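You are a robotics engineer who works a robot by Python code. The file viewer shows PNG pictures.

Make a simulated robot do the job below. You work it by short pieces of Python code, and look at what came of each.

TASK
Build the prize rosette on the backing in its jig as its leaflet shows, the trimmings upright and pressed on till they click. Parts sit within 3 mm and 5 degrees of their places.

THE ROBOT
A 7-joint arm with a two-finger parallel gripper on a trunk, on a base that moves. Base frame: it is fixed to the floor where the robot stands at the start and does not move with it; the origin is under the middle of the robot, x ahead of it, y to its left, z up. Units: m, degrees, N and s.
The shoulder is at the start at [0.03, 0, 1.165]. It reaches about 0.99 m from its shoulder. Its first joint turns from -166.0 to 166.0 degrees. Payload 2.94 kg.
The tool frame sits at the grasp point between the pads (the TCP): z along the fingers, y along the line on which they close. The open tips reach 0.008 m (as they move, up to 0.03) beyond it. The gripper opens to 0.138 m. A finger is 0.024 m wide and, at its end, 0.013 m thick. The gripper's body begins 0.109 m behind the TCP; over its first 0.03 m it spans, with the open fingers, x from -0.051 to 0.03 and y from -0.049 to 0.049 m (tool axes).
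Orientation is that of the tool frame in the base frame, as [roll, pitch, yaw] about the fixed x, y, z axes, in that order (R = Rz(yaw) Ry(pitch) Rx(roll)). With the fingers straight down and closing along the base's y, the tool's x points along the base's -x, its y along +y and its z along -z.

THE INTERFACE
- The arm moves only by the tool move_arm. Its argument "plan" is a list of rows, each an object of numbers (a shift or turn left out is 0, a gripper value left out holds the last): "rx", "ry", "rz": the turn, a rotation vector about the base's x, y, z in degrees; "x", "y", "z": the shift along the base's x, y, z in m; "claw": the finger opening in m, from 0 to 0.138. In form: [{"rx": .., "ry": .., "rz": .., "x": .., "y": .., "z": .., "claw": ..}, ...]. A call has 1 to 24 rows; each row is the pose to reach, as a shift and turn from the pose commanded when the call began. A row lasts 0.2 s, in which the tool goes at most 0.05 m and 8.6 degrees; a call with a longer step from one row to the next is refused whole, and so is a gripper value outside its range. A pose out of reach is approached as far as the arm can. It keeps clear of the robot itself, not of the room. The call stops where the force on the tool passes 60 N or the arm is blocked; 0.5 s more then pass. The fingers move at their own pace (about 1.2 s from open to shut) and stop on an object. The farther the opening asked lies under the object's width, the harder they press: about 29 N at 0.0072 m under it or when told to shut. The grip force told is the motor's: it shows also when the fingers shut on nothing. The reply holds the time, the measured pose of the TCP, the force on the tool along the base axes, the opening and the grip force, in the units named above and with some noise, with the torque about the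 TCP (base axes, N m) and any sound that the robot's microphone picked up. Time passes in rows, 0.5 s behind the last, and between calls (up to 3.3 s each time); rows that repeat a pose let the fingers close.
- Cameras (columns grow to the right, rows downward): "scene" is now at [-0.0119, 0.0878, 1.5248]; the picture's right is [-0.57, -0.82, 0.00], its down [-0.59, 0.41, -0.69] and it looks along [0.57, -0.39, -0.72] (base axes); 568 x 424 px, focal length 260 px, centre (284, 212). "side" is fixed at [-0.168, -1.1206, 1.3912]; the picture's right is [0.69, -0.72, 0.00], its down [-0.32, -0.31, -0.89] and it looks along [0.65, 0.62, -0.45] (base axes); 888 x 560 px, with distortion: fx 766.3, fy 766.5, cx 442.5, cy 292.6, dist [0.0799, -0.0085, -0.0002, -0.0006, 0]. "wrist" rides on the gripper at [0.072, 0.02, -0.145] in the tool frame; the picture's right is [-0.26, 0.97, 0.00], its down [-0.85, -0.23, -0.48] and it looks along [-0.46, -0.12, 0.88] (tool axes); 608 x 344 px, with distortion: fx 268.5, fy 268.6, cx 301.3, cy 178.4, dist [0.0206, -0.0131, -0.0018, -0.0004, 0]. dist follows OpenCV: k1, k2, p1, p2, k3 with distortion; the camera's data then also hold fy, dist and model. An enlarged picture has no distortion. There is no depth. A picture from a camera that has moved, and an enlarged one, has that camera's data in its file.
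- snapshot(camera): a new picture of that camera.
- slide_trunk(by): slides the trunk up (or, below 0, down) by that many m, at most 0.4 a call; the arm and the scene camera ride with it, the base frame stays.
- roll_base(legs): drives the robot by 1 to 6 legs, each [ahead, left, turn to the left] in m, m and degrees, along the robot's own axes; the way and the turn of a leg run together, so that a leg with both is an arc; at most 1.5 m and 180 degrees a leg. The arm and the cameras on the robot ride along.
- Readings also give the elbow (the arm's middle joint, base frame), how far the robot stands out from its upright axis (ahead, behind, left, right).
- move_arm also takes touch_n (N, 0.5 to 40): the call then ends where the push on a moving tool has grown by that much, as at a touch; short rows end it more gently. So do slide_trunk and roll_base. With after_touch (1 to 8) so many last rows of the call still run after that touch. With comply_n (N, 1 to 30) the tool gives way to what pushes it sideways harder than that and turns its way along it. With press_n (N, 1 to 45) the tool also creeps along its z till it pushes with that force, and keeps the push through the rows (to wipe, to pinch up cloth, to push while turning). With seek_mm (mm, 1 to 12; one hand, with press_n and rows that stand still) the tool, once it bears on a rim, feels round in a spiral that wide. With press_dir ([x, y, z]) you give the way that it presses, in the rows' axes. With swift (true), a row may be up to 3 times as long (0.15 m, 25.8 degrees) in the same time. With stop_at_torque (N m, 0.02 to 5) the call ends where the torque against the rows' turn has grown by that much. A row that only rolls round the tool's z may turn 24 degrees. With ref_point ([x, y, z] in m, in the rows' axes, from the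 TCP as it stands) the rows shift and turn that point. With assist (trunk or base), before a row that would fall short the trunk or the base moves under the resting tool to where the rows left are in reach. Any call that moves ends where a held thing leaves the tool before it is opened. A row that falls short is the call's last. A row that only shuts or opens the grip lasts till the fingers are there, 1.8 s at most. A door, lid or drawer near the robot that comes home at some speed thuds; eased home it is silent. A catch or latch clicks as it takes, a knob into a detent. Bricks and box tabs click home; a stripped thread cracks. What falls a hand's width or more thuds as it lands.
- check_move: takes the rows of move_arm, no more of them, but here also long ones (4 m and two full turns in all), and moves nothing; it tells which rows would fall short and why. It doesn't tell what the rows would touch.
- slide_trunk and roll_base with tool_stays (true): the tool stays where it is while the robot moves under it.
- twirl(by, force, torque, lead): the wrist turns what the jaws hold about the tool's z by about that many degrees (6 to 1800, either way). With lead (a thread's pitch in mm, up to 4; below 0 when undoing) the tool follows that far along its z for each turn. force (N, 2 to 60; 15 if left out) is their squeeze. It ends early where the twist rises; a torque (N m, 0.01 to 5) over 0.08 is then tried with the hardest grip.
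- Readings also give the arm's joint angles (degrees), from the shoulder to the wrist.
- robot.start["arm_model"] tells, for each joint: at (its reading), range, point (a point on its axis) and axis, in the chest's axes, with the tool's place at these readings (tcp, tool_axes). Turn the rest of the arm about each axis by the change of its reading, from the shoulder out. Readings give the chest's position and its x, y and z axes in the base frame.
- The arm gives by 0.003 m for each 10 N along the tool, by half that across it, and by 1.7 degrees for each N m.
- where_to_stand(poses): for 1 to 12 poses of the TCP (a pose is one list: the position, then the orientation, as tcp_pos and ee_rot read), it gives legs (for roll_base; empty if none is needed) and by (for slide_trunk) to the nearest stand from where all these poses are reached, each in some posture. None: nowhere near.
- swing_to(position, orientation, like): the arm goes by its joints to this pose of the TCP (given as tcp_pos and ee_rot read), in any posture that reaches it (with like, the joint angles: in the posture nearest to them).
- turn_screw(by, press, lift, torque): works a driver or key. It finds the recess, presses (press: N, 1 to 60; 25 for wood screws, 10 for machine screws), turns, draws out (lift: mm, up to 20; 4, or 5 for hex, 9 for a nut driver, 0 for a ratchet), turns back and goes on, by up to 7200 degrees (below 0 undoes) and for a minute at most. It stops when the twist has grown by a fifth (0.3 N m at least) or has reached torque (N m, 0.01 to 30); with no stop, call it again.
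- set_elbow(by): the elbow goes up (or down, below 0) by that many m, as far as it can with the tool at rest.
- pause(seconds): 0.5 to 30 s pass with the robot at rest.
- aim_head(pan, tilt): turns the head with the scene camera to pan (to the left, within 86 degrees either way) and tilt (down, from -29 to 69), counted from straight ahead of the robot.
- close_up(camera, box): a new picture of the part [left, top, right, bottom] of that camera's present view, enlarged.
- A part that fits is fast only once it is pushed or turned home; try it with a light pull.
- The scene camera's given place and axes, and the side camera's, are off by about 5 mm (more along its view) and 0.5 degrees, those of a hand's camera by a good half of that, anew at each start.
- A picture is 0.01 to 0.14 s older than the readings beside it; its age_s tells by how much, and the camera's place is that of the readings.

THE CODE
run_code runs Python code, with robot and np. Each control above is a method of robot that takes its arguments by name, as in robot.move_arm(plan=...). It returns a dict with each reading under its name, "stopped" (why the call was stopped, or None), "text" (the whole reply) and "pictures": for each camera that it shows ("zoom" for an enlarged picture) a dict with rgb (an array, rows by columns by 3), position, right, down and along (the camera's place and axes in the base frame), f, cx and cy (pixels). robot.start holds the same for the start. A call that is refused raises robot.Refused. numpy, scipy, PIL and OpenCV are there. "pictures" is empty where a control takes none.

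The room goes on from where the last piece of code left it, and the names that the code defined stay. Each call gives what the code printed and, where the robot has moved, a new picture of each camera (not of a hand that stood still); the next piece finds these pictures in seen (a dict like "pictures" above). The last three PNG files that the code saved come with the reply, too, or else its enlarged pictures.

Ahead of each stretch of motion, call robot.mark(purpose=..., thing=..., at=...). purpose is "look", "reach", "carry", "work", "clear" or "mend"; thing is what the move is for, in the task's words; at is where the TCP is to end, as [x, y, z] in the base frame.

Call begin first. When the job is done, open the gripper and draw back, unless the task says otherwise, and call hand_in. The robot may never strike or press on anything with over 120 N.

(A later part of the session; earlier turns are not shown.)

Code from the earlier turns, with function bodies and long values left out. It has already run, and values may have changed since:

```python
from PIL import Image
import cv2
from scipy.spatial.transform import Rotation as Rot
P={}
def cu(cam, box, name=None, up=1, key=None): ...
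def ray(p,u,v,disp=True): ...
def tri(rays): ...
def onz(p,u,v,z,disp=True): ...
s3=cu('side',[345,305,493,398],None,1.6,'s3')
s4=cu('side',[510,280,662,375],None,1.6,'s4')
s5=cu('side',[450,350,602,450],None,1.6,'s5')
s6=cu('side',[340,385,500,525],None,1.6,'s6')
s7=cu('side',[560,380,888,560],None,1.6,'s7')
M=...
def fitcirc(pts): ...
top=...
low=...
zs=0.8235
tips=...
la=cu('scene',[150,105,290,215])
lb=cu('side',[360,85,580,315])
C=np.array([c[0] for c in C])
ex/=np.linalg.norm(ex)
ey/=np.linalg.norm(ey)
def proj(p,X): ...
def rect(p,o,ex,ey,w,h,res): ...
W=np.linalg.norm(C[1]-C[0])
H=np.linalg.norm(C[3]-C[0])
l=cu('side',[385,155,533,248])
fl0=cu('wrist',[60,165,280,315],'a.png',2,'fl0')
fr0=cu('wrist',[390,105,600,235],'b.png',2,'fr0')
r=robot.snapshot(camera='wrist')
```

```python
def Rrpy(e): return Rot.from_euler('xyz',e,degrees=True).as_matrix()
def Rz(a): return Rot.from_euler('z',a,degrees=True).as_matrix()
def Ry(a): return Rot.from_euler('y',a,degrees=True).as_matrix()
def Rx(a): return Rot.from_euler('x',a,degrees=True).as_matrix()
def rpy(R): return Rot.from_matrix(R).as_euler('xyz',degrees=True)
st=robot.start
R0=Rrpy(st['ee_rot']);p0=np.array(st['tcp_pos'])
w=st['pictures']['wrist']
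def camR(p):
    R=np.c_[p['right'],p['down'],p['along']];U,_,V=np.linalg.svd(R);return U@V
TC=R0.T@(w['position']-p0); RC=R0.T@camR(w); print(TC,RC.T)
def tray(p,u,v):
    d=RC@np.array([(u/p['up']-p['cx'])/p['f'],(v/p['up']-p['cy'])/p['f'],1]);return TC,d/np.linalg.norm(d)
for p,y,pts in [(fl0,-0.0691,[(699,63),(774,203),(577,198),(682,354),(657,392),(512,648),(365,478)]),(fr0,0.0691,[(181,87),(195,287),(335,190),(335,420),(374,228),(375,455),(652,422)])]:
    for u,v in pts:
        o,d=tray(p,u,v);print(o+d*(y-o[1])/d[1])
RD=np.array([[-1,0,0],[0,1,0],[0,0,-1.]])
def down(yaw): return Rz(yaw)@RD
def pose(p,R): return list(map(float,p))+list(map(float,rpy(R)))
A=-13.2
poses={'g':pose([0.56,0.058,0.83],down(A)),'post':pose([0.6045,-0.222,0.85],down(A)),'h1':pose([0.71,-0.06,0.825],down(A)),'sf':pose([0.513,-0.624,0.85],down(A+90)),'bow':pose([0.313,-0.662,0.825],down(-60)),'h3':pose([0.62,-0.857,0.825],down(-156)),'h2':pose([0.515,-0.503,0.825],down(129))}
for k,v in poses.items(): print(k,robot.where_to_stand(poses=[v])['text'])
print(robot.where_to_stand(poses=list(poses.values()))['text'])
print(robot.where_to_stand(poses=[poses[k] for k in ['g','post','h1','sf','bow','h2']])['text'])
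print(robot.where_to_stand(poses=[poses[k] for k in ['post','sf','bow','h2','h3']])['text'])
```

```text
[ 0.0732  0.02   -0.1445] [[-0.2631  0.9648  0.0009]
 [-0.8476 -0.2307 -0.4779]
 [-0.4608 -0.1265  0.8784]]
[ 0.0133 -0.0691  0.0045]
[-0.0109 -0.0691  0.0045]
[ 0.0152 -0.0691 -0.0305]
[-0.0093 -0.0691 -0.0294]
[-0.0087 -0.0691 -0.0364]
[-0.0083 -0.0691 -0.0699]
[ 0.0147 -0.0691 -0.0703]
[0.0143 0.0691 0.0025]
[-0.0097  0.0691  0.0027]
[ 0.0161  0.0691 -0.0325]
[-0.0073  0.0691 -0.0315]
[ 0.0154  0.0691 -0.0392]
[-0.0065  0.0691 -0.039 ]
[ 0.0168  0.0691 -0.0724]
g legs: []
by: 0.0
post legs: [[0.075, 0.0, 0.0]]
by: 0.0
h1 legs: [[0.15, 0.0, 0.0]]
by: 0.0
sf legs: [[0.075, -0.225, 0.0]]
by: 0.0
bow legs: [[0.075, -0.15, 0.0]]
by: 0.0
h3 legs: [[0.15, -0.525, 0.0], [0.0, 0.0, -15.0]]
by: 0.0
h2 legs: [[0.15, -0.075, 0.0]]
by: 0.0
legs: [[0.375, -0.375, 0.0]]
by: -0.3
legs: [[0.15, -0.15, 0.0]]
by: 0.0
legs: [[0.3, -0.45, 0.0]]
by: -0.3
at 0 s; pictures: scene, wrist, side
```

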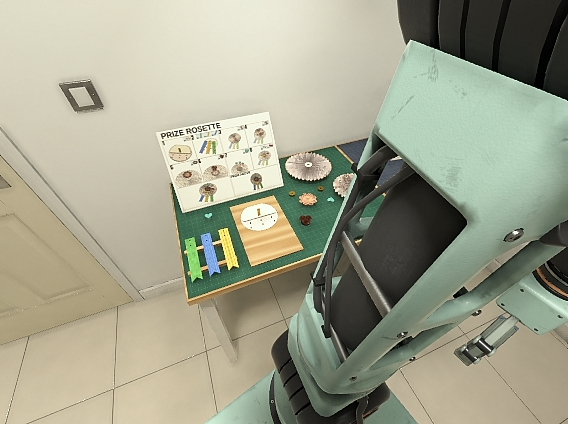

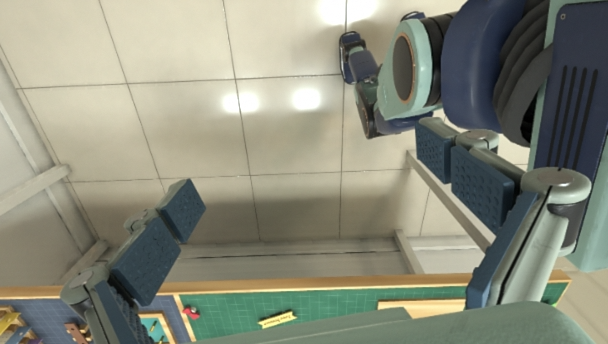

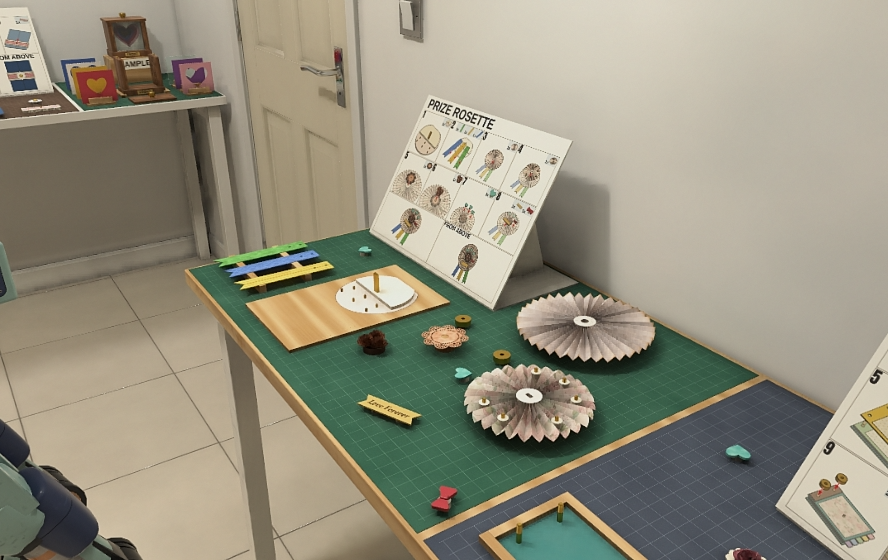

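```python
wb=cu('wrist',[300,0,608,200],'a.png',2,'wb')
wf=cu('wrist',[0,0,608,344],'b.png',2,'wf')
sb=cu('scene',[150,220,450,424],'c.png',2,'sb')
am=st['arm_model'];Q0=np.array(am['at']);PT=np.array(am['point']);AX=np.array(am['axis']);AX/=np.linalg.norm(AX,axis=1)[:,None];RNG=np.array(am['range'])
def fk(q,chest=np.zeros(3),hd=0,full=False):
    R=Rz(hd);t=np.array(chest,float);pts=[];axs=[]
    for i in range(7):
        pts.append(R@PT[i]+t);axs.append(R@AX[i])
        Ri=Rot.from_rotvec(AX[i]*np.radians(q[i]-Q0[i])).as_matrix()
        t=t+R@(PT[i]-Ri@PT[i]);R=R@Ri
    p=R@np.array(am['tcp'])+t;Rt=R@np.array(am['tool_axes']).T
    return (p,Rt,np.array(pts),np.array(axs)) if full else (p,Rt)
print(fk(st['joint angles'],st['chest position']))
print(fk([0,0,0,0,0,0,0],full=True))
```

```text
(array([-0.0696, -0.3077,  1.0408]), array([[-1.    , -0.0002,  0.0004],
       [-0.0002,  1.    , -0.0004],
       [-0.0004, -0.0004, -1.    ]]))
(array([0.0301, 0.    , 0.9818]), array([[ 1.    ,  0.    , -0.0001],
       [-0.    ,  1.    ,  0.0001],
       [ 0.0001, -0.0001,  1.    ]]), array([[ 0.03  ,  0.    , -0.14  ],
       [ 0.03  ,  0.    ,  0.    ],
       [ 0.03  , -0.    ,  0.108 ],
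       [ 0.0643, -0.    ,  0.36  ],
       [ 0.03  , -0.    ,  0.4718],
       [ 0.0301, -0.0001,  0.7098],
       [ 0.0301,  0.    ,  0.7798]]), array([[ 0.    ,  0.    , -1.    ],
       [-0.0001,  1.    ,  0.    ],
       [-0.0001, -0.    ,  1.    ],
       [-0.0001,  1.    , -0.    ],
       [ 0.    ,  0.    ,  1.    ],
       [-0.    ,  1.    ,  0.    ],
       [-0.0001,  0.0001,  1.    ]]))
at 0 s; pictures: a.png, b.png, c.png
```

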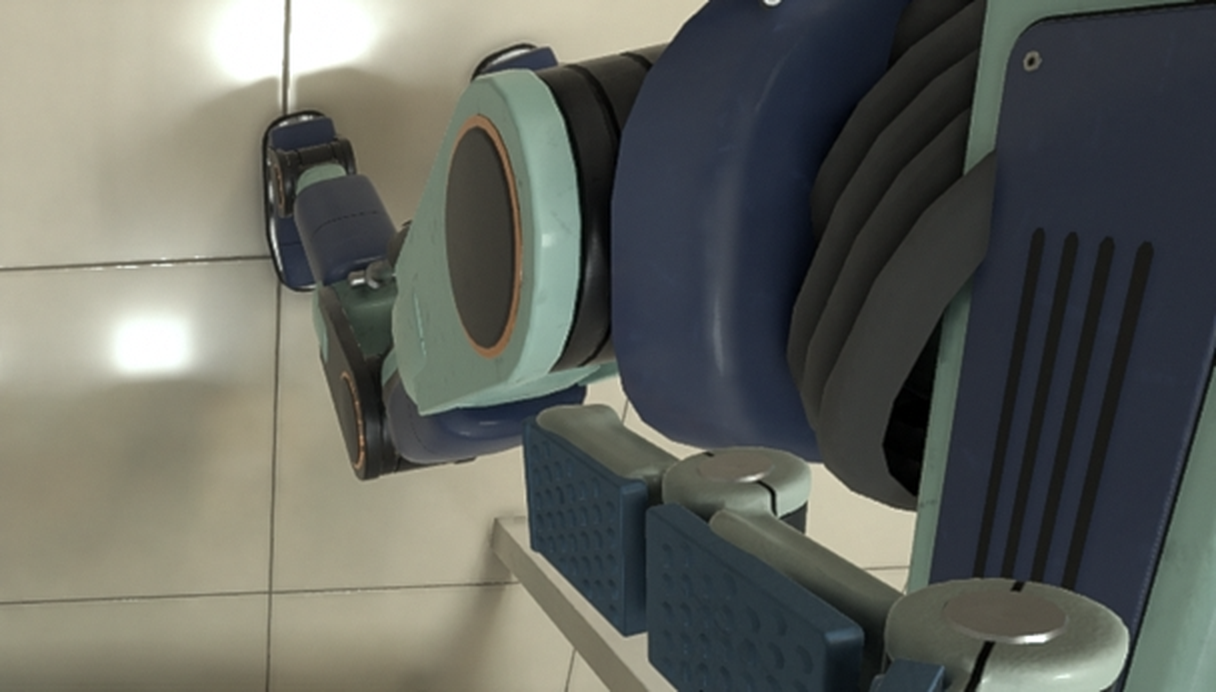

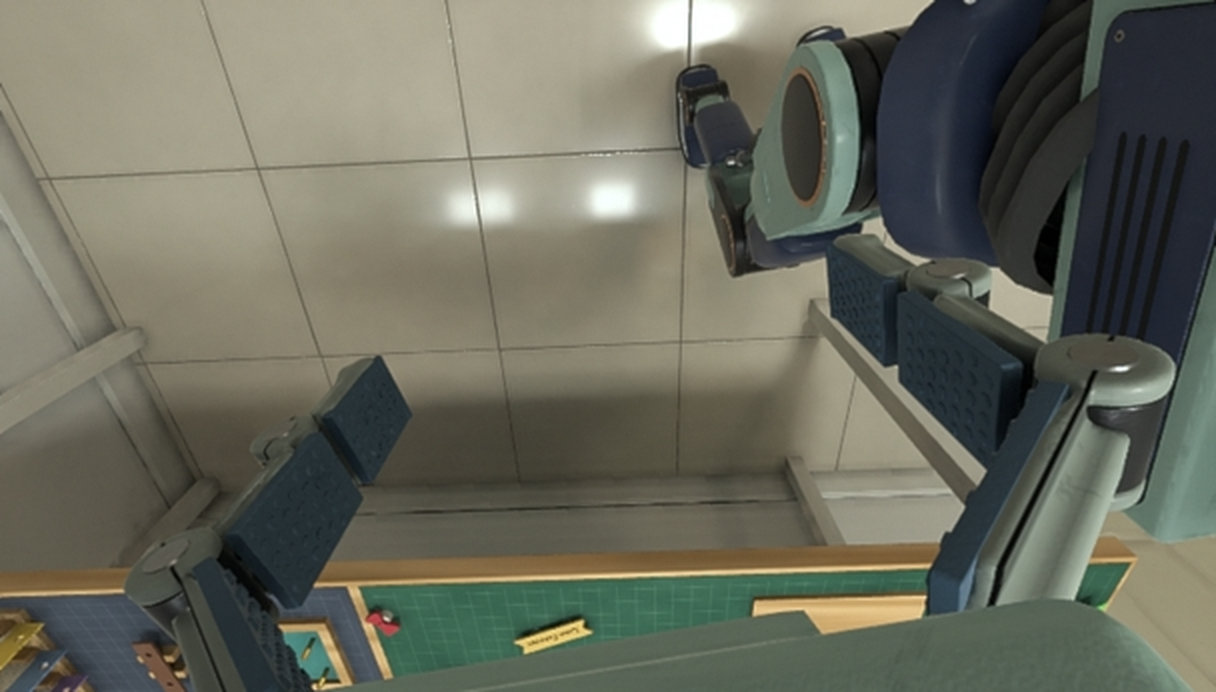

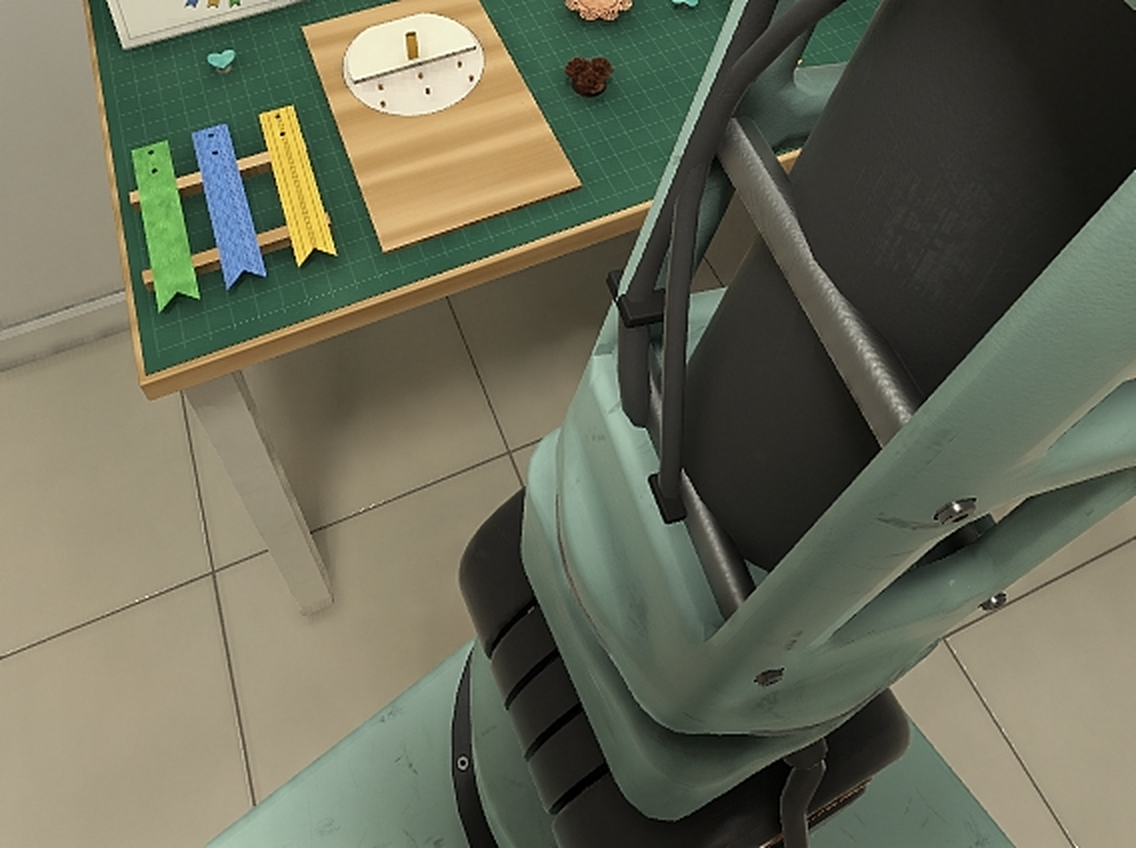

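```python
U=np.array([np.cos(np.radians(A)),np.sin(np.radians(A)),0]);V=np.array([-U[1],U[0],0]);Z=np.array([0,0,1.])
def uvz(x): x=np.asarray(x);return np.array([x@U,x@V,x[2]])
print('edge',uvz(onz(sb,141,379,0.788)),uvz(onz(sb,648,205,0.789)),uvz(onz(s6,0,185,0.79)),uvz(onz(s6,600,890,0.79)))
def tiles(cam,boxes): return [cu(cam,b) for b in boxes]
SIDE0=tiles('side',[[x,y,x+222,y+140] for x,y in [(180,215),(330,225),(260,320),(480,265),(350,410),(560,330),(480,380)]])
SCENE0=tiles('scene',[[x,y,x+96,y+72] for x,y in [(168,185),(175,235),(245,170),(245,215),(275,135)]])
def mosaic(ps,o,ex,ey,w,h,res):
    gx,gy=np.meshgrid((np.arange(int(round(w/res)))+.5)*res,(np.arange(int(round(h/res)))+.5)*res)
    X=o+gx[...,None]*ex+gy[...,None]*ey;out=np.zeros(gx.shape+(3,),np.uint8)
    for p in ps:
        uv=proj(p,X).astype(np.float32)-0.5;H_,W_=p['rgb'].shape[:2]
        m=(uv[...,0]>1)&(uv[...,0]<W_-2)&(uv[...,1]>1)&(uv[...,1]<H_-2)
        im=cv2.remap(p['rgb'],uv[...,0],uv[...,1],cv2.INTER_CUBIC);out[m]=im[m]
    return out
Image.fromarray(mosaic(SIDE0,U*1.0+V*0.25+Z*0.789,-V,-U,0.9,0.62,0.0006)).save('a.png')
Image.fromarray(mosaic(SCENE0,U*1.0+V*0.25+Z*0.789,-V,-U,0.9,0.62,0.0006)).save('b.png')
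```

```text
edge [0.3957 0.2231 0.788 ] [ 0.3961 -0.221   0.789 ] [ 0.4039 -0.3271  0.79  ] [ 0.4047 -0.5694  0.79  ]
at 0 s; pictures: a.png, b.png
```

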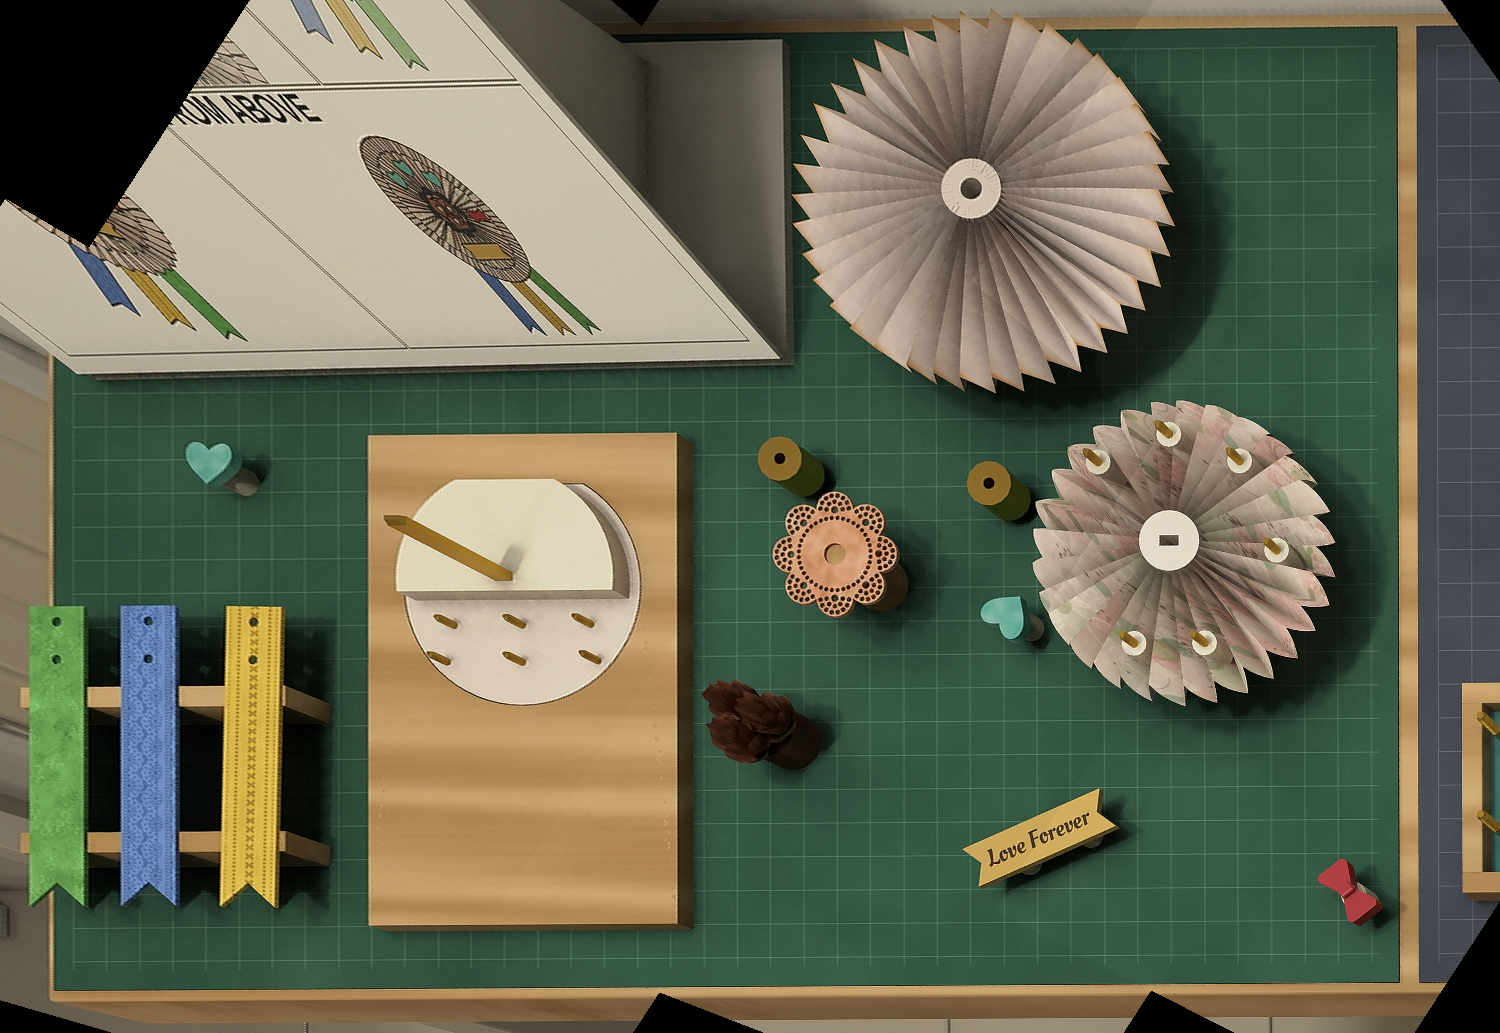

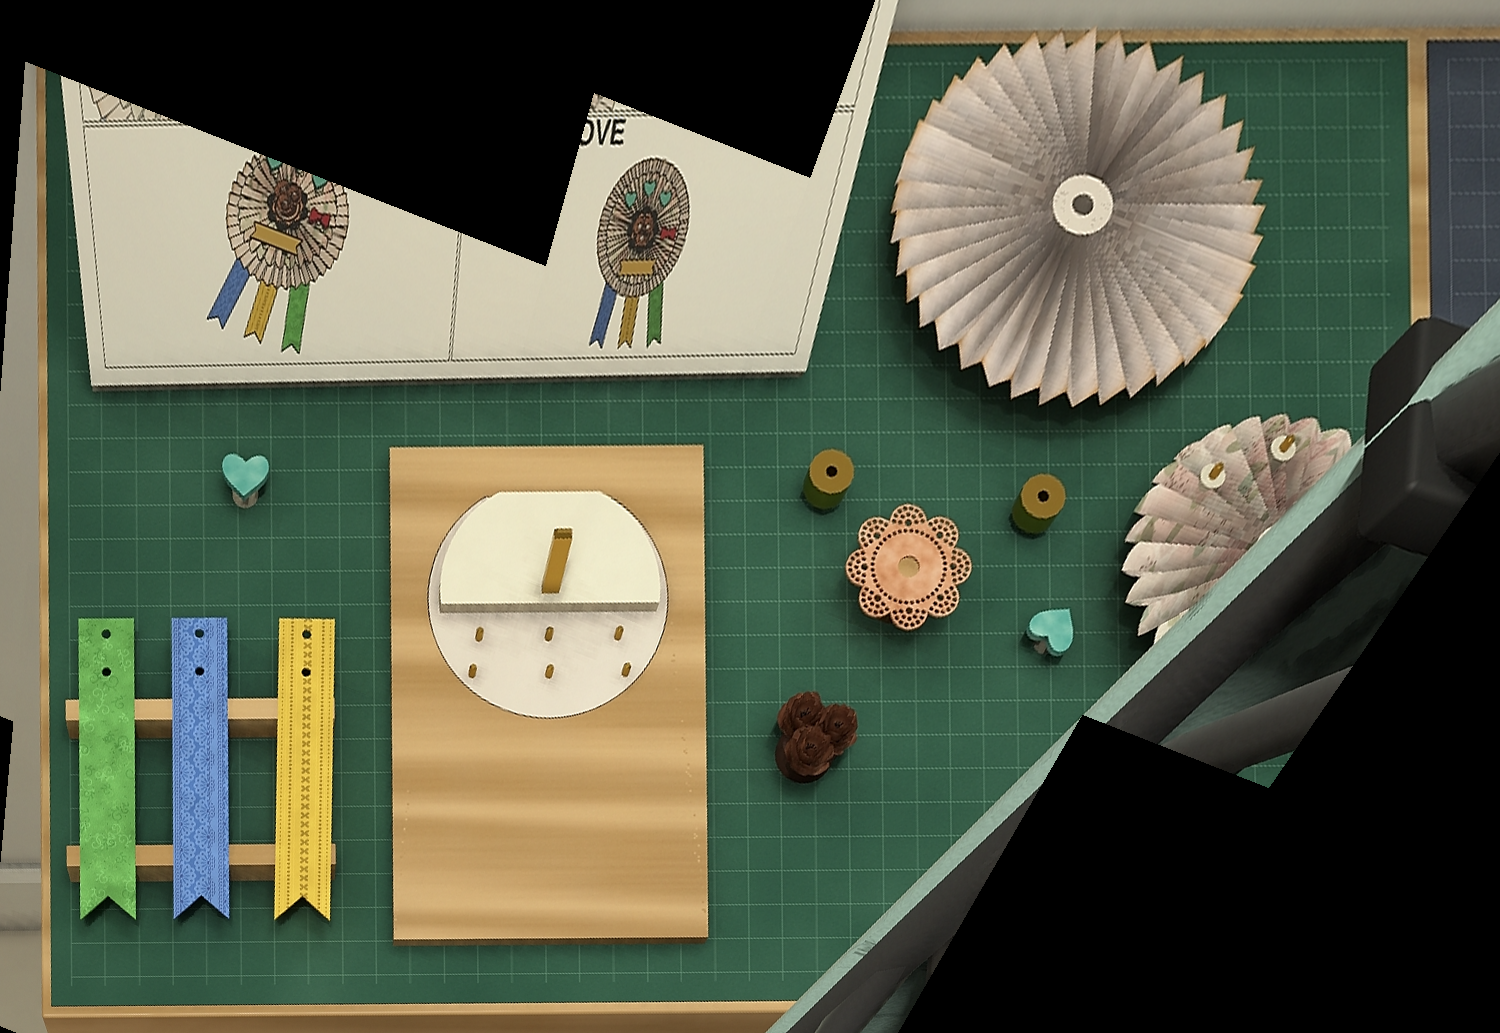

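```python
from scipy.optimize import least_squares
from scipy.ndimage import gaussian_filter1d
PITCH=0.02
class Cam:
    def __init__(s,R,C): s.R=np.array(R);s.C=np.array(C)
    def mod(s,x): return Cam(Rot.from_rotvec(x[:3]).as_matrix()@s.R,s.C+x[3:6])
def setcam(p,c):
    p=dict(p);p.setdefault('raw',(camR(p),np.array(p['position'])));p['position']=c.C;p['right'],p['down'],p['along']=c.R.T;return p
OFFX=np.zeros(28);OFFY=np.zeros(40)
def gridobs(ps,c,w):
    out=[]
    S=[]
    for i in range(28):
        for j in range(39): S.append((i*PITCH+OFFX[i],-(j+.5)*PITCH,0,i))
    for j in range(40):
        for i in range(27): S.append(((i+.5)*PITCH,-j*PITCH+OFFY[j],1,j))
    S=np.array(S);t=np.arange(-w-0.002,w+0.00201,0.0001);l=np.linspace(-0.005,0.005,21)
    for p in ps:
        q=setcam(p,c);H_,W_=p['rgb'].shape[:2]
        X0=np.c_[S[:,:2],np.zeros(len(S))];uv=proj(q,X0)
        ok=((X0-c.C)@c.R[:,2]>0.03)&(uv[:,0]>0)&(uv[:,0]<W_)&(uv[:,1]>0)&(uv[:,1]<H_)
        img=p['rgb'].astype(np.float32)
        for s_,x0 in zip(S[ok],X0[ok]):
            ax=int(s_[2]);n=np.eye(3)[ax];d=np.eye(3)[1-ax]
            uv=(proj(q,x0+t[None,:,None]*n+l[:,None,None]*d)-.5).astype(np.float32)
            if uv.min()<1 or uv[...,0].max()>W_-2 or uv[...,1].max()>H_-2: continue
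            pr=cv2.remap(img,uv[...,0],uv[...,1],cv2.INTER_LINEAR)
            g=(pr[...,1]>pr[...,0]*1.15)&(pr[...,1]>pr[...,2]*1.05)&(pr[...,2]>pr[...,0]*0.95)&(pr[...,1]>25)
            if g.mean()<0.97: continue
            y=np.log(pr.sum(2).mean(0));y=gaussian_filter1d(y,3,mode='nearest')-gaussian_filter1d(y,12,mode='nearest')
            k=20+np.argmax(y[20:-20])
            if y[k]<0.025 or y[k-1]>y[k] or y[k+1]>y[k]: continue
            tt=t[k]+0.0001*0.5*(y[k-1]-y[k+1])/(y[k-1]-2*y[k]+y[k+1])
            dc=c.R.T@(x0+tt*n-c.C);out.append([*(dc/np.linalg.norm(dc)),ax,s_[3],x0[ax]])
    return np.array(out)
def gres(c,o):
    d=o[:,:3]@c.R.T;X=c.C+d*(-c.C[2]/d[:,2])[:,None]
    return X[np.arange(len(o)),o[:,3].astype(int)]-o[:,5]
def gridfit(ps,c,ws=(0.007,0.003,0.0015),verbose=True):
    c0=c
    for w in ws:
        o=gridobs(ps,c,w)
        if len(o)<12: print('gridfit: few',len(o));return c0
        r=least_squares(lambda x:np.r_[gres(c.mod(x),o)/0.0002,x[:3]/0.02,x[3:]/0.01],np.zeros(6),loss='soft_l1')
        c=c.mod(r.x)
    e=gres(c,o);c.obs=o
    if verbose: print('gridfit n',len(o),'mad mm',round(np.median(abs(e))*1000,3),'dC',(c.C-c0.C)*1000,'dR',Rot.from_matrix(c.R@c0.R.T).as_rotvec(degrees=True))
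    return c
def toM(p,RM,OM):
    R,C=p.get('raw',(camR(p),p['position']));return Cam(RM.T@R,RM.T@(C-OM))
cside=gridfit(SIDE0,toM(SIDE0[0],Rz(A+0.25),U*0.423+V*0.2056+Z*0.789))
cscene0=gridfit(SCENE0,toM(SCENE0[0],Rz(A+0.25),U*0.414+V*0.2056+Z*0.789))
for c in (cside,cscene0):
    e=gres(c,c.obs)*1000
    for ax,n in ((0,28),(1,40)): print([round(float(np.median(e[m])),2) if (m:=(c.obs[:,3]==ax)&(c.obs[:,4]==i)).sum()>2 else None for i in range(n)])
```

```text
gridfit n 1322 mad mm 0.052 dC [ 2.0111  0.9672 -8.9706] dR [ 0.2858 -0.0569  0.0624]
gridfit n 919 mad mm 0.028 dC [  2.5086   1.8411 -14.6815] dR [ 0.007  -0.363  -0.1767]
[-0.02, -0.02, -0.02, -0.01, -0.01, -0.01, -0.01, -0.01, -0.01, -0.0, -0.01, -0.01, -0.0, -0.0, 0.0, 0.01, 0.02, 0.02, -0.02, -0.03, -0.03, -0.03, -0.03, -0.05, -0.04, -0.04, -0.05, -0.05]
[0.01, 0.23, -0.11, 0.03, 0.18, -0.14, 0.05, 0.17, -0.15, None, None, None, None, None, None, 0.12, 0.01, -0.11, 0.17, -0.09, -0.09, 0.18, -0.17, -0.06, 0.2, -0.21, -0.03, 0.21, -0.22, 0.0, 0.22, -0.22, 0.01, 0.17, -0.25, 0.02, 0.15, -0.21, 0.07, 0.08]
[-0.02, 0.02, -0.02, -0.01, -0.01, -0.01, -0.01, -0.01, -0.0, 0.0, -0.0, 0.0, -0.01, -0.0, 0.0, 0.0, 0.0, 0.01, 0.02, 0.0, -0.0, 0.02, 0.01, -0.0, -0.02, 0.05, 0.02, -0.02]
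[-0.03, 0.22, -0.22, 0.0, 0.22, -0.2, 0.03, 0.21, -0.18, 0.08, 0.23, -0.15, 0.11, None, -0.12, 0.15, -0.0, None, None, None, -0.07, 0.2, -0.18, -0.05, 0.2, -0.21, -0.03, 0.2, -0.23, -0.01, 0.17, -0.23, 0.02, 0.15, -0.23, 0.04, 0.09, -0.2, 0.06, 0.03]
at 0 s; pictures: none, as the robot has not moved
```

```python
for it in range(2):
    E=np.concatenate([np.c_[c.obs[:,3:5],gres(c,c.obs)] for c in (cside,cscene0)])
    for j in range(40):
        m=(E[:,0]==1)&(E[:,1]==j)
        if m.sum()>1: OFFY[j]+=np.median(E[m,2])
    cside=gridfit(SIDE0,cside,(0.0012,));cscene0=gridfit(SCENE0,cscene0,(0.0012,))
print(OFFY*1000)
print('baseline',np.linalg.norm(cside.C-cscene0.C),np.linalg.norm(SIDE0[0]['position']-SCENE0[0]['position']))
for c,p in ((cside,SIDE0[0]),(cscene0,SCENE0[0])):
    RM=camR(p)@c.R.T;print(rpy(RM),p['position']-RM@c.C,c.C)
for n in ['s1','s2','s3','s4','s5','s6','s7']: globals()[n]=setcam(P[n],cside)
c1=setcam(P['c1'],cscene0);c2=setcam(P['c2'],cscene0)
W0={}
for k,v in M.items():
    x,e=tri([ray(setcam(a[0],cside if a[0]['cam']=='side' else cscene0),*a[1:]) for a in v]);W0[k]=x; print(k,x*1000,np.round(e[0]*1000,2))
```

```text
gridfit n 1324 mad mm 0.021 dC [ 0.0145  0.0106 -0.0504] dR [ 0.001  -0.0013  0.0005]
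gridfit n 952 mad mm 0.012 dC [-0.0081 -0.0394  0.0097] dR [0.0016 0.0001 0.0017]
gridfit n 1325 mad mm 0.021 dC [ 0.0019  0.0069 -0.0127] dR [ 0.0001 -0.0005  0.    ]
gridfit n 952 mad mm 0.012 dC [-0.006  -0.0249  0.0078] dR [0.001  0.     0.0008]
[-0.0218  0.2218 -0.1742  0.0054  0.2145 -0.1932  0.0366  0.1916 -0.1814
  0.0745  0.1647 -0.157   0.0989  0.1107 -0.1233  0.1241 -0.0068 -0.0981
  0.1763 -0.1054 -0.0786  0.1874 -0.1769 -0.0609  0.1977 -0.2102 -0.032
  0.1989 -0.2278 -0.0059  0.1898 -0.229   0.0257  0.16   -0.2269  0.0292
  0.1372 -0.21    0.0705  0.0835]
baseline 1.225007491173743 1.225743337734291
[ -0.2869   0.0585 -13.013 ] [0.4567 0.0996 0.791 ] [-0.3345 -1.3325  0.5932]
[ -0.009    0.3629 -12.7759] [0.4426 0.1068 0.8008] [-0.4437 -0.1191  0.7211]
g_h1 [189.8507 -23.692   15.1819] 0.02
g_h2 [167.909  -23.822   15.2086] 0.15
b_h1 [189.7948 -77.6461  15.2431] 0.1
b_h2 [167.8582 -77.6328  15.2178] 0.15
y_h1 [ 188.8839 -139.6928   15.187 ] 0.12
y_h2 [ 167.061  -139.1296   15.0396] 0.13
y_tipR [  22.8156 -152.0124   14.724 ] 0.09
y_tipL [  23.5651 -120.0571   15.1044] 0.04
y_topL [ 198.5376 -124.0884   15.0399] 0.02
y_topR [ 197.5908 -156.0957   14.8393] 0.1
jigFL [  17.335  -189.6973    5.8037] 0.24
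jigBL [ 306.9525 -189.6847    5.7834] 0.14
jigBR [ 306.5302 -373.7028    5.9574] 0.23
post [ 217.2054 -281.8644   47.0512] 0.25
pL1 [ 194.1439 -241.1686   11.8901] 0.18
pL2 [ 172.5752 -237.0239   11.8729] 0.05
pM1 [ 194.0494 -281.5837   11.8855] 0.03
pM2 [ 172.1138 -281.7796   11.8496] 0.03
pR1 [ 194.1562 -322.5097   12.0842] 0.06
pR2 [ 172.5119 -326.7365   11.8692] 0.0
stepL [ 209.0643 -218.0471   11.3978] 0.3
stepR [ 209.1376 -344.8754   11.72  ] 0.28
h1tip [ 273.8484 -104.1426   11.3512] 0.12
doily [ 222.1168 -486.874    19.1962] 0.25
nut1 [ 283.6401 -445.8762   13.2711] 0.08
h2tip [ 204.2373 -583.8487   11.0377] 0.22
fan [ 417.0943 -581.4798   30.5482] 0.05
nut2 [ 268.2843 -568.5073   13.113 ] 0.05
sp1 [ 261.8035 -652.8957   36.225 ] 0.0
sp2 [ 277.3408 -693.1177   36.3024] 0.16
matcorner [ 550.118  -796.2544    0.2602] 0.06
at 0 s; pictures: none, as the robot has not moved
```

```python
RM=Rz(-12.9);OM=np.array([0.447,0.104,0.793])
def M2B(p,R=None): 
    return OM+RM@np.asarray(p) if R is None else (OM+RM@np.asarray(p),RM@R)
def side_R(az,tilt,yup=True):
    z=np.array([np.cos(np.radians(tilt)),0,-np.sin(np.radians(tilt))]);y=np.array([np.sin(np.radians(tilt)),0,np.cos(np.radians(tilt))])*(1 if yup else -1)
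    return Rz(az)@np.c_[np.cross(y,z),y,z]
def ik(p,R,chest,q0=None):
    best=None
    w_=p-R[:,2]*0.272-np.array(chest)-[0.03,0,0];az=-np.degrees(np.arctan2(w_[1],w_[0]))
    for q in ([q0] if q0 is not None else [[az,50,0,80,0,s,j] for s in (50,-70) for j in (-90,0,90)]):
        def f(q):
            pp,RR=fk(q,chest);return np.r_[(pp-p)*1000,Rot.from_matrix(RR@R.T).as_rotvec()*300,q[2]*0.01,q[4]*0.002]
        r=least_squares(f,q,bounds=(RNG[:,0],RNG[:,1]))
        if best is None or r.cost<best.cost: best=r
    return np.round(best.x),round(float(np.linalg.norm(best.fun[:6])),1)
ch=[0.034,-0.2375,1.165]
def fanpose(c,az,tilt,yup): 
    R=side_R(az,tilt,yup);return np.array(c)-Rz(az)[:,0]*0.089-R[:,2]*0.028,R
T={'green':([0.11,-0.024,0.045],down(0)),'h1':([0.285,-0.104,0.035],down(0)),'h1up':([0.285,-0.104,0.15],down(0)),'top':([0.277,-0.282,0.08],down(0)),'sf':([0.217,-0.693,0.06],down(60)),'bow':([0.03,-0.78,0.035],down(-60)),'h2':([0.19,-0.58,0.035],down(142)),
'fanpick':fanpose([0.417,-0.581,0.025],-24,20,True),'fanpick2':fanpose([0.417,-0.581,0.025],-24,20,False),'fanplace':fanpose([0.217,-0.282,0.045],0,4,True),'fanplace2':fanpose([0.217,-0.282,0.045],0,4,False),'fanplace3':fanpose([0.217,-0.282,0.045],-24,4,True)}
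for k,(p,R) in T.items():
    pb,Rb=M2B(p,R);print(k,ik(pb,Rb,ch),pb-Rb[:,2]*0.272-ch)
```

```text
green (array([-31.,  54.,  -0.,  85.,  -0.,  41.,  44.]), 0.0) [ 0.5149  0.2935 -0.055 ]
h1 (array([-15.,  69.,  -0.,  53.,  -0.,  57.,  28.]), 0.0) [ 0.6676  0.1765 -0.065 ]
h1up (array([-15.,  59.,  -0.,  54.,  -0.,  67.,  28.]), 0.0) [0.6676 0.1765 0.05  ]
top (array([-0., 53., -0., 79., -0., 48., 13.]), 0.0) [ 0.6201  0.0048 -0.02  ]
sf (array([ 41.,  54.,  -0.,  81.,  -0.,  45., -88.]), 0.0) [ 0.4698 -0.3825 -0.04  ]
bow (array([ 61.,  47.,  -0., 104.,  -0.,  30.,  12.]), 0.0) [ 0.2681 -0.4255 -0.065 ]
h2 (array([  31.,   49.,   -0.,   98.,   -0.,   33., -160.]), 0.0) [ 0.4687 -0.2663 -0.065 ]
fanpick (array([ 15.,  68.,   0., 113.,  22., -71.,  90.]), 0.0) [ 0.3932 -0.0952 -0.2444]
fanpick2 (array([ 15.,  68.,   0., 113.,  22., -71., -90.]), 0.0) [ 0.3932 -0.0952 -0.2444]
fanplace (array([ -30.,   85.,    2.,  131.,   48., -113.,  114.]), 0.0) [ 0.1831  0.1049 -0.3061]
fanplace2 (array([ -30.,   85.,    2.,  131.,   48., -113.,  -66.]), 0.0) [ 0.1831  0.1049 -0.3061]
fanplace3 (array([-46.,  78.,   2., 112.,  83., -89.,  99.]), 0.0) [ 0.2511  0.2513 -0.3061]
at 0 s; pictures: none, as the robot has not moved
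```

```python
robot.mark(purpose='reach',thing='ribbons (stand in front of the jig)',at=[-0.035,-0.546,1.041])
r=robot.roll_base(legs=[[0.034,-0.2375,0]]);print(r['text']);last=r
```

```text
time: 2.7
tcp_pos: [-0.0362, -0.5425, 1.0401]
ee_rot: [179.9, 0.0, -179.9]
force: [0.4, -0.7, -0.2]
torque: [0.01, 0.02, 0.0]
finger_gap: 0.1382
gripper_force: 0.1
joint angles: [100.2, 1.4, -7.8, 131.0, 0.3, 47.6, -108.2]
elbow: [0.0502, -0.2764, 1.5243]
trunk travel left (down, up): [-0.385, 0.069]
robot x, y, heading: [0.0332, -0.2335, 0.1]
stands out: [0.283, 0.283, 0.283, 0.401]
chest position: [0.0338, -0.2335, 1.1646]
chest axes: [[1.0, 0.0015, 0.0], [-0.0015, 1.0, -0.0003], [0.0, 0.0003, 1.0]]
head pan, tilt: [-34.7, 46.1]
at 3 s; pictures: scene, wrist, side
```

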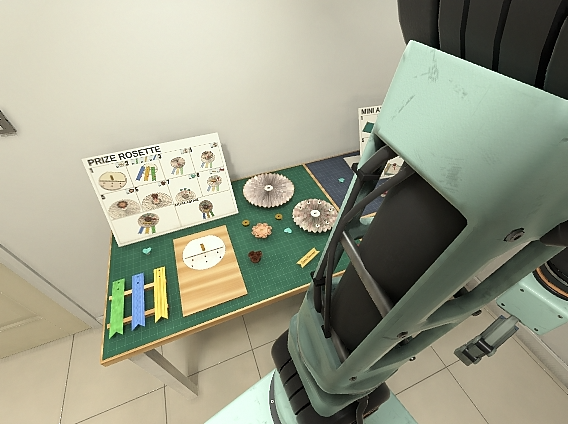

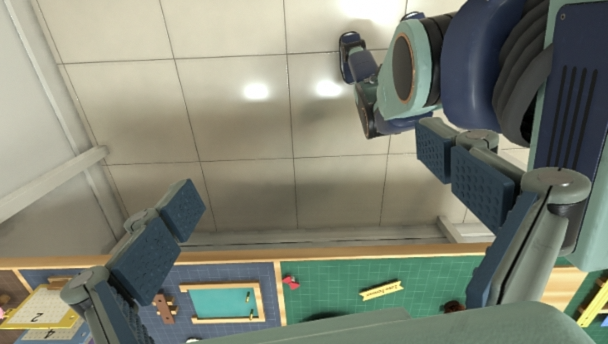

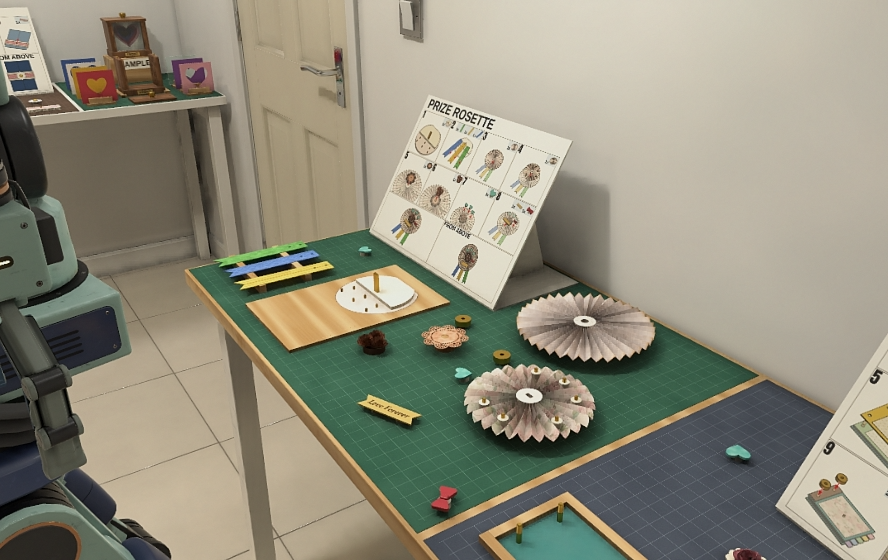

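```python
SCENE1=tiles('scene',[[x,y,x+96,y+72] for x,y in [(100,235),(100,295),(165,225),(180,270),(232,160),(235,205),(250,240),(280,160)]])
# mount correction of the scene camera from the first fit
def corr_from(c,p):
    n=toM(p,RM,OM);return n.R.T@c.R, n.R.T@(c.C-n.C)
def corr_apply(p,k):
    n=toM(p,RM,OM);return Cam(n.R@k[0],n.C+n.R@k[1])
KS=corr_from(cscene0,SCENE0[0])
cscene1=gridfit(SCENE1,corr_apply(SCENE1[0],KS))
SC1=[setcam(p,cscene1) for p in SCENE1];SC0=[setcam(p,cscene0) for p in SCENE0];SD0=[setcam(p,cside) for p in SIDE0]
EX,EY,EZ=np.eye(3)
def top(ps,c,z,half=0.02,res=0.0001,step=0.005,marks=(),gain=1):
    if isinstance(ps,dict): ps=[ps]
    hx,hy=(half,half) if np.isscalar(half) else half
    im=mosaic(ps,np.array([c[0]+hx,c[1]+hy,z]),-EY,-EX,2*hy,2*hx,res)
    if gain!=1: im=(255*(im/255.)**(1/gain)).astype(np.uint8)
    for m in marks:
        x=(c[1]+hy-m[1])/res-.5;y=(c[0]+hx-m[0])/res-.5
        cv2.circle(im,(int(x*16),int(y*16)),int((m[2] if len(m)>2 else 0.0002)/res*16),(255,0,0),1,cv2.LINE_AA,4)
    return im
def save(name,*rows):
    rs=[]
    for r in rows:
        if not isinstance(r,(list,tuple)): r=[r]
        h=max(i.shape[0] for i in r);rs.append(np.hstack([np.pad(i,((0,h-i.shape[0]),(0,0),(0,0))) for i in r]))
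    w=max(i.shape[1] for i in rs)
    Image.fromarray(np.vstack([np.pad(i,((0,0),(0,w-i.shape[1]),(0,0))) for i in rs])).save(name)
def sidez(X,w=148,name=None,up=1):
    d=cside.R.T@(np.asarray(X)-cside.C)
    uv=cv2.projectPoints(d[None],np.zeros(3),np.zeros(3),np.array([[766.3,0,442.5],[0,766.5,292.6],[0,0,1]]),np.array([0.0799,-0.0085,-0.0002,-0.0006,0]))[0].ravel()
    h=w*560/888;b=[int(uv[0]-w/2),int(uv[1]-h/2)];b=[min(max(b[0],0),888-w),min(max(b[1],0),560-int(h))]
    return setcam(cu('side',[b[0],b[1],b[0]+w,b[1]+int(h)],name,up),cside)
save('a.png',top(SC1,[0.27,-0.47],0,(0.29,0.5),0.0006))
SV={k:sidez(v) for k,v in {'h1':[0.285,-0.104,0.011],'h2':[0.195,-0.577,0.011],'h3':[0.375,-0.895,0.011],'bow':[0.03,-0.775,0.011],'ban':[0.065,-0.595,0.01],'rose':[0.125,-0.435,0.02],'doily':[0.222,-0.487,0.019],'sf':[0.217,-0.693,0.03],'bf':[0.417,-0.581,0.03],'jig':[0.2,-0.282,0.02],'rib':[0.11,-0.08,0.015]}.items()}
cs={'h1':[0.285,-0.104],'h2':[0.195,-0.577],'h3':[0.375,-0.895],'bow':[0.03,-0.775]}
save('b.png',[top(SV[k],c,0.0112,0.022) for k,c in cs.items()],[top(SC1,c,0.0112,0.022) for k,c in cs.items()])
g=cu('side',[0,200,200,500],'c.png',1.6)
```

```text
gridfit n 1285 mad mm 0.014 dC [-0.7122 -0.1791  0.0276] dR [-0.0105  0.0027 -0.0064]
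at 3 s; pictures: a.png, b.png, c.png
```

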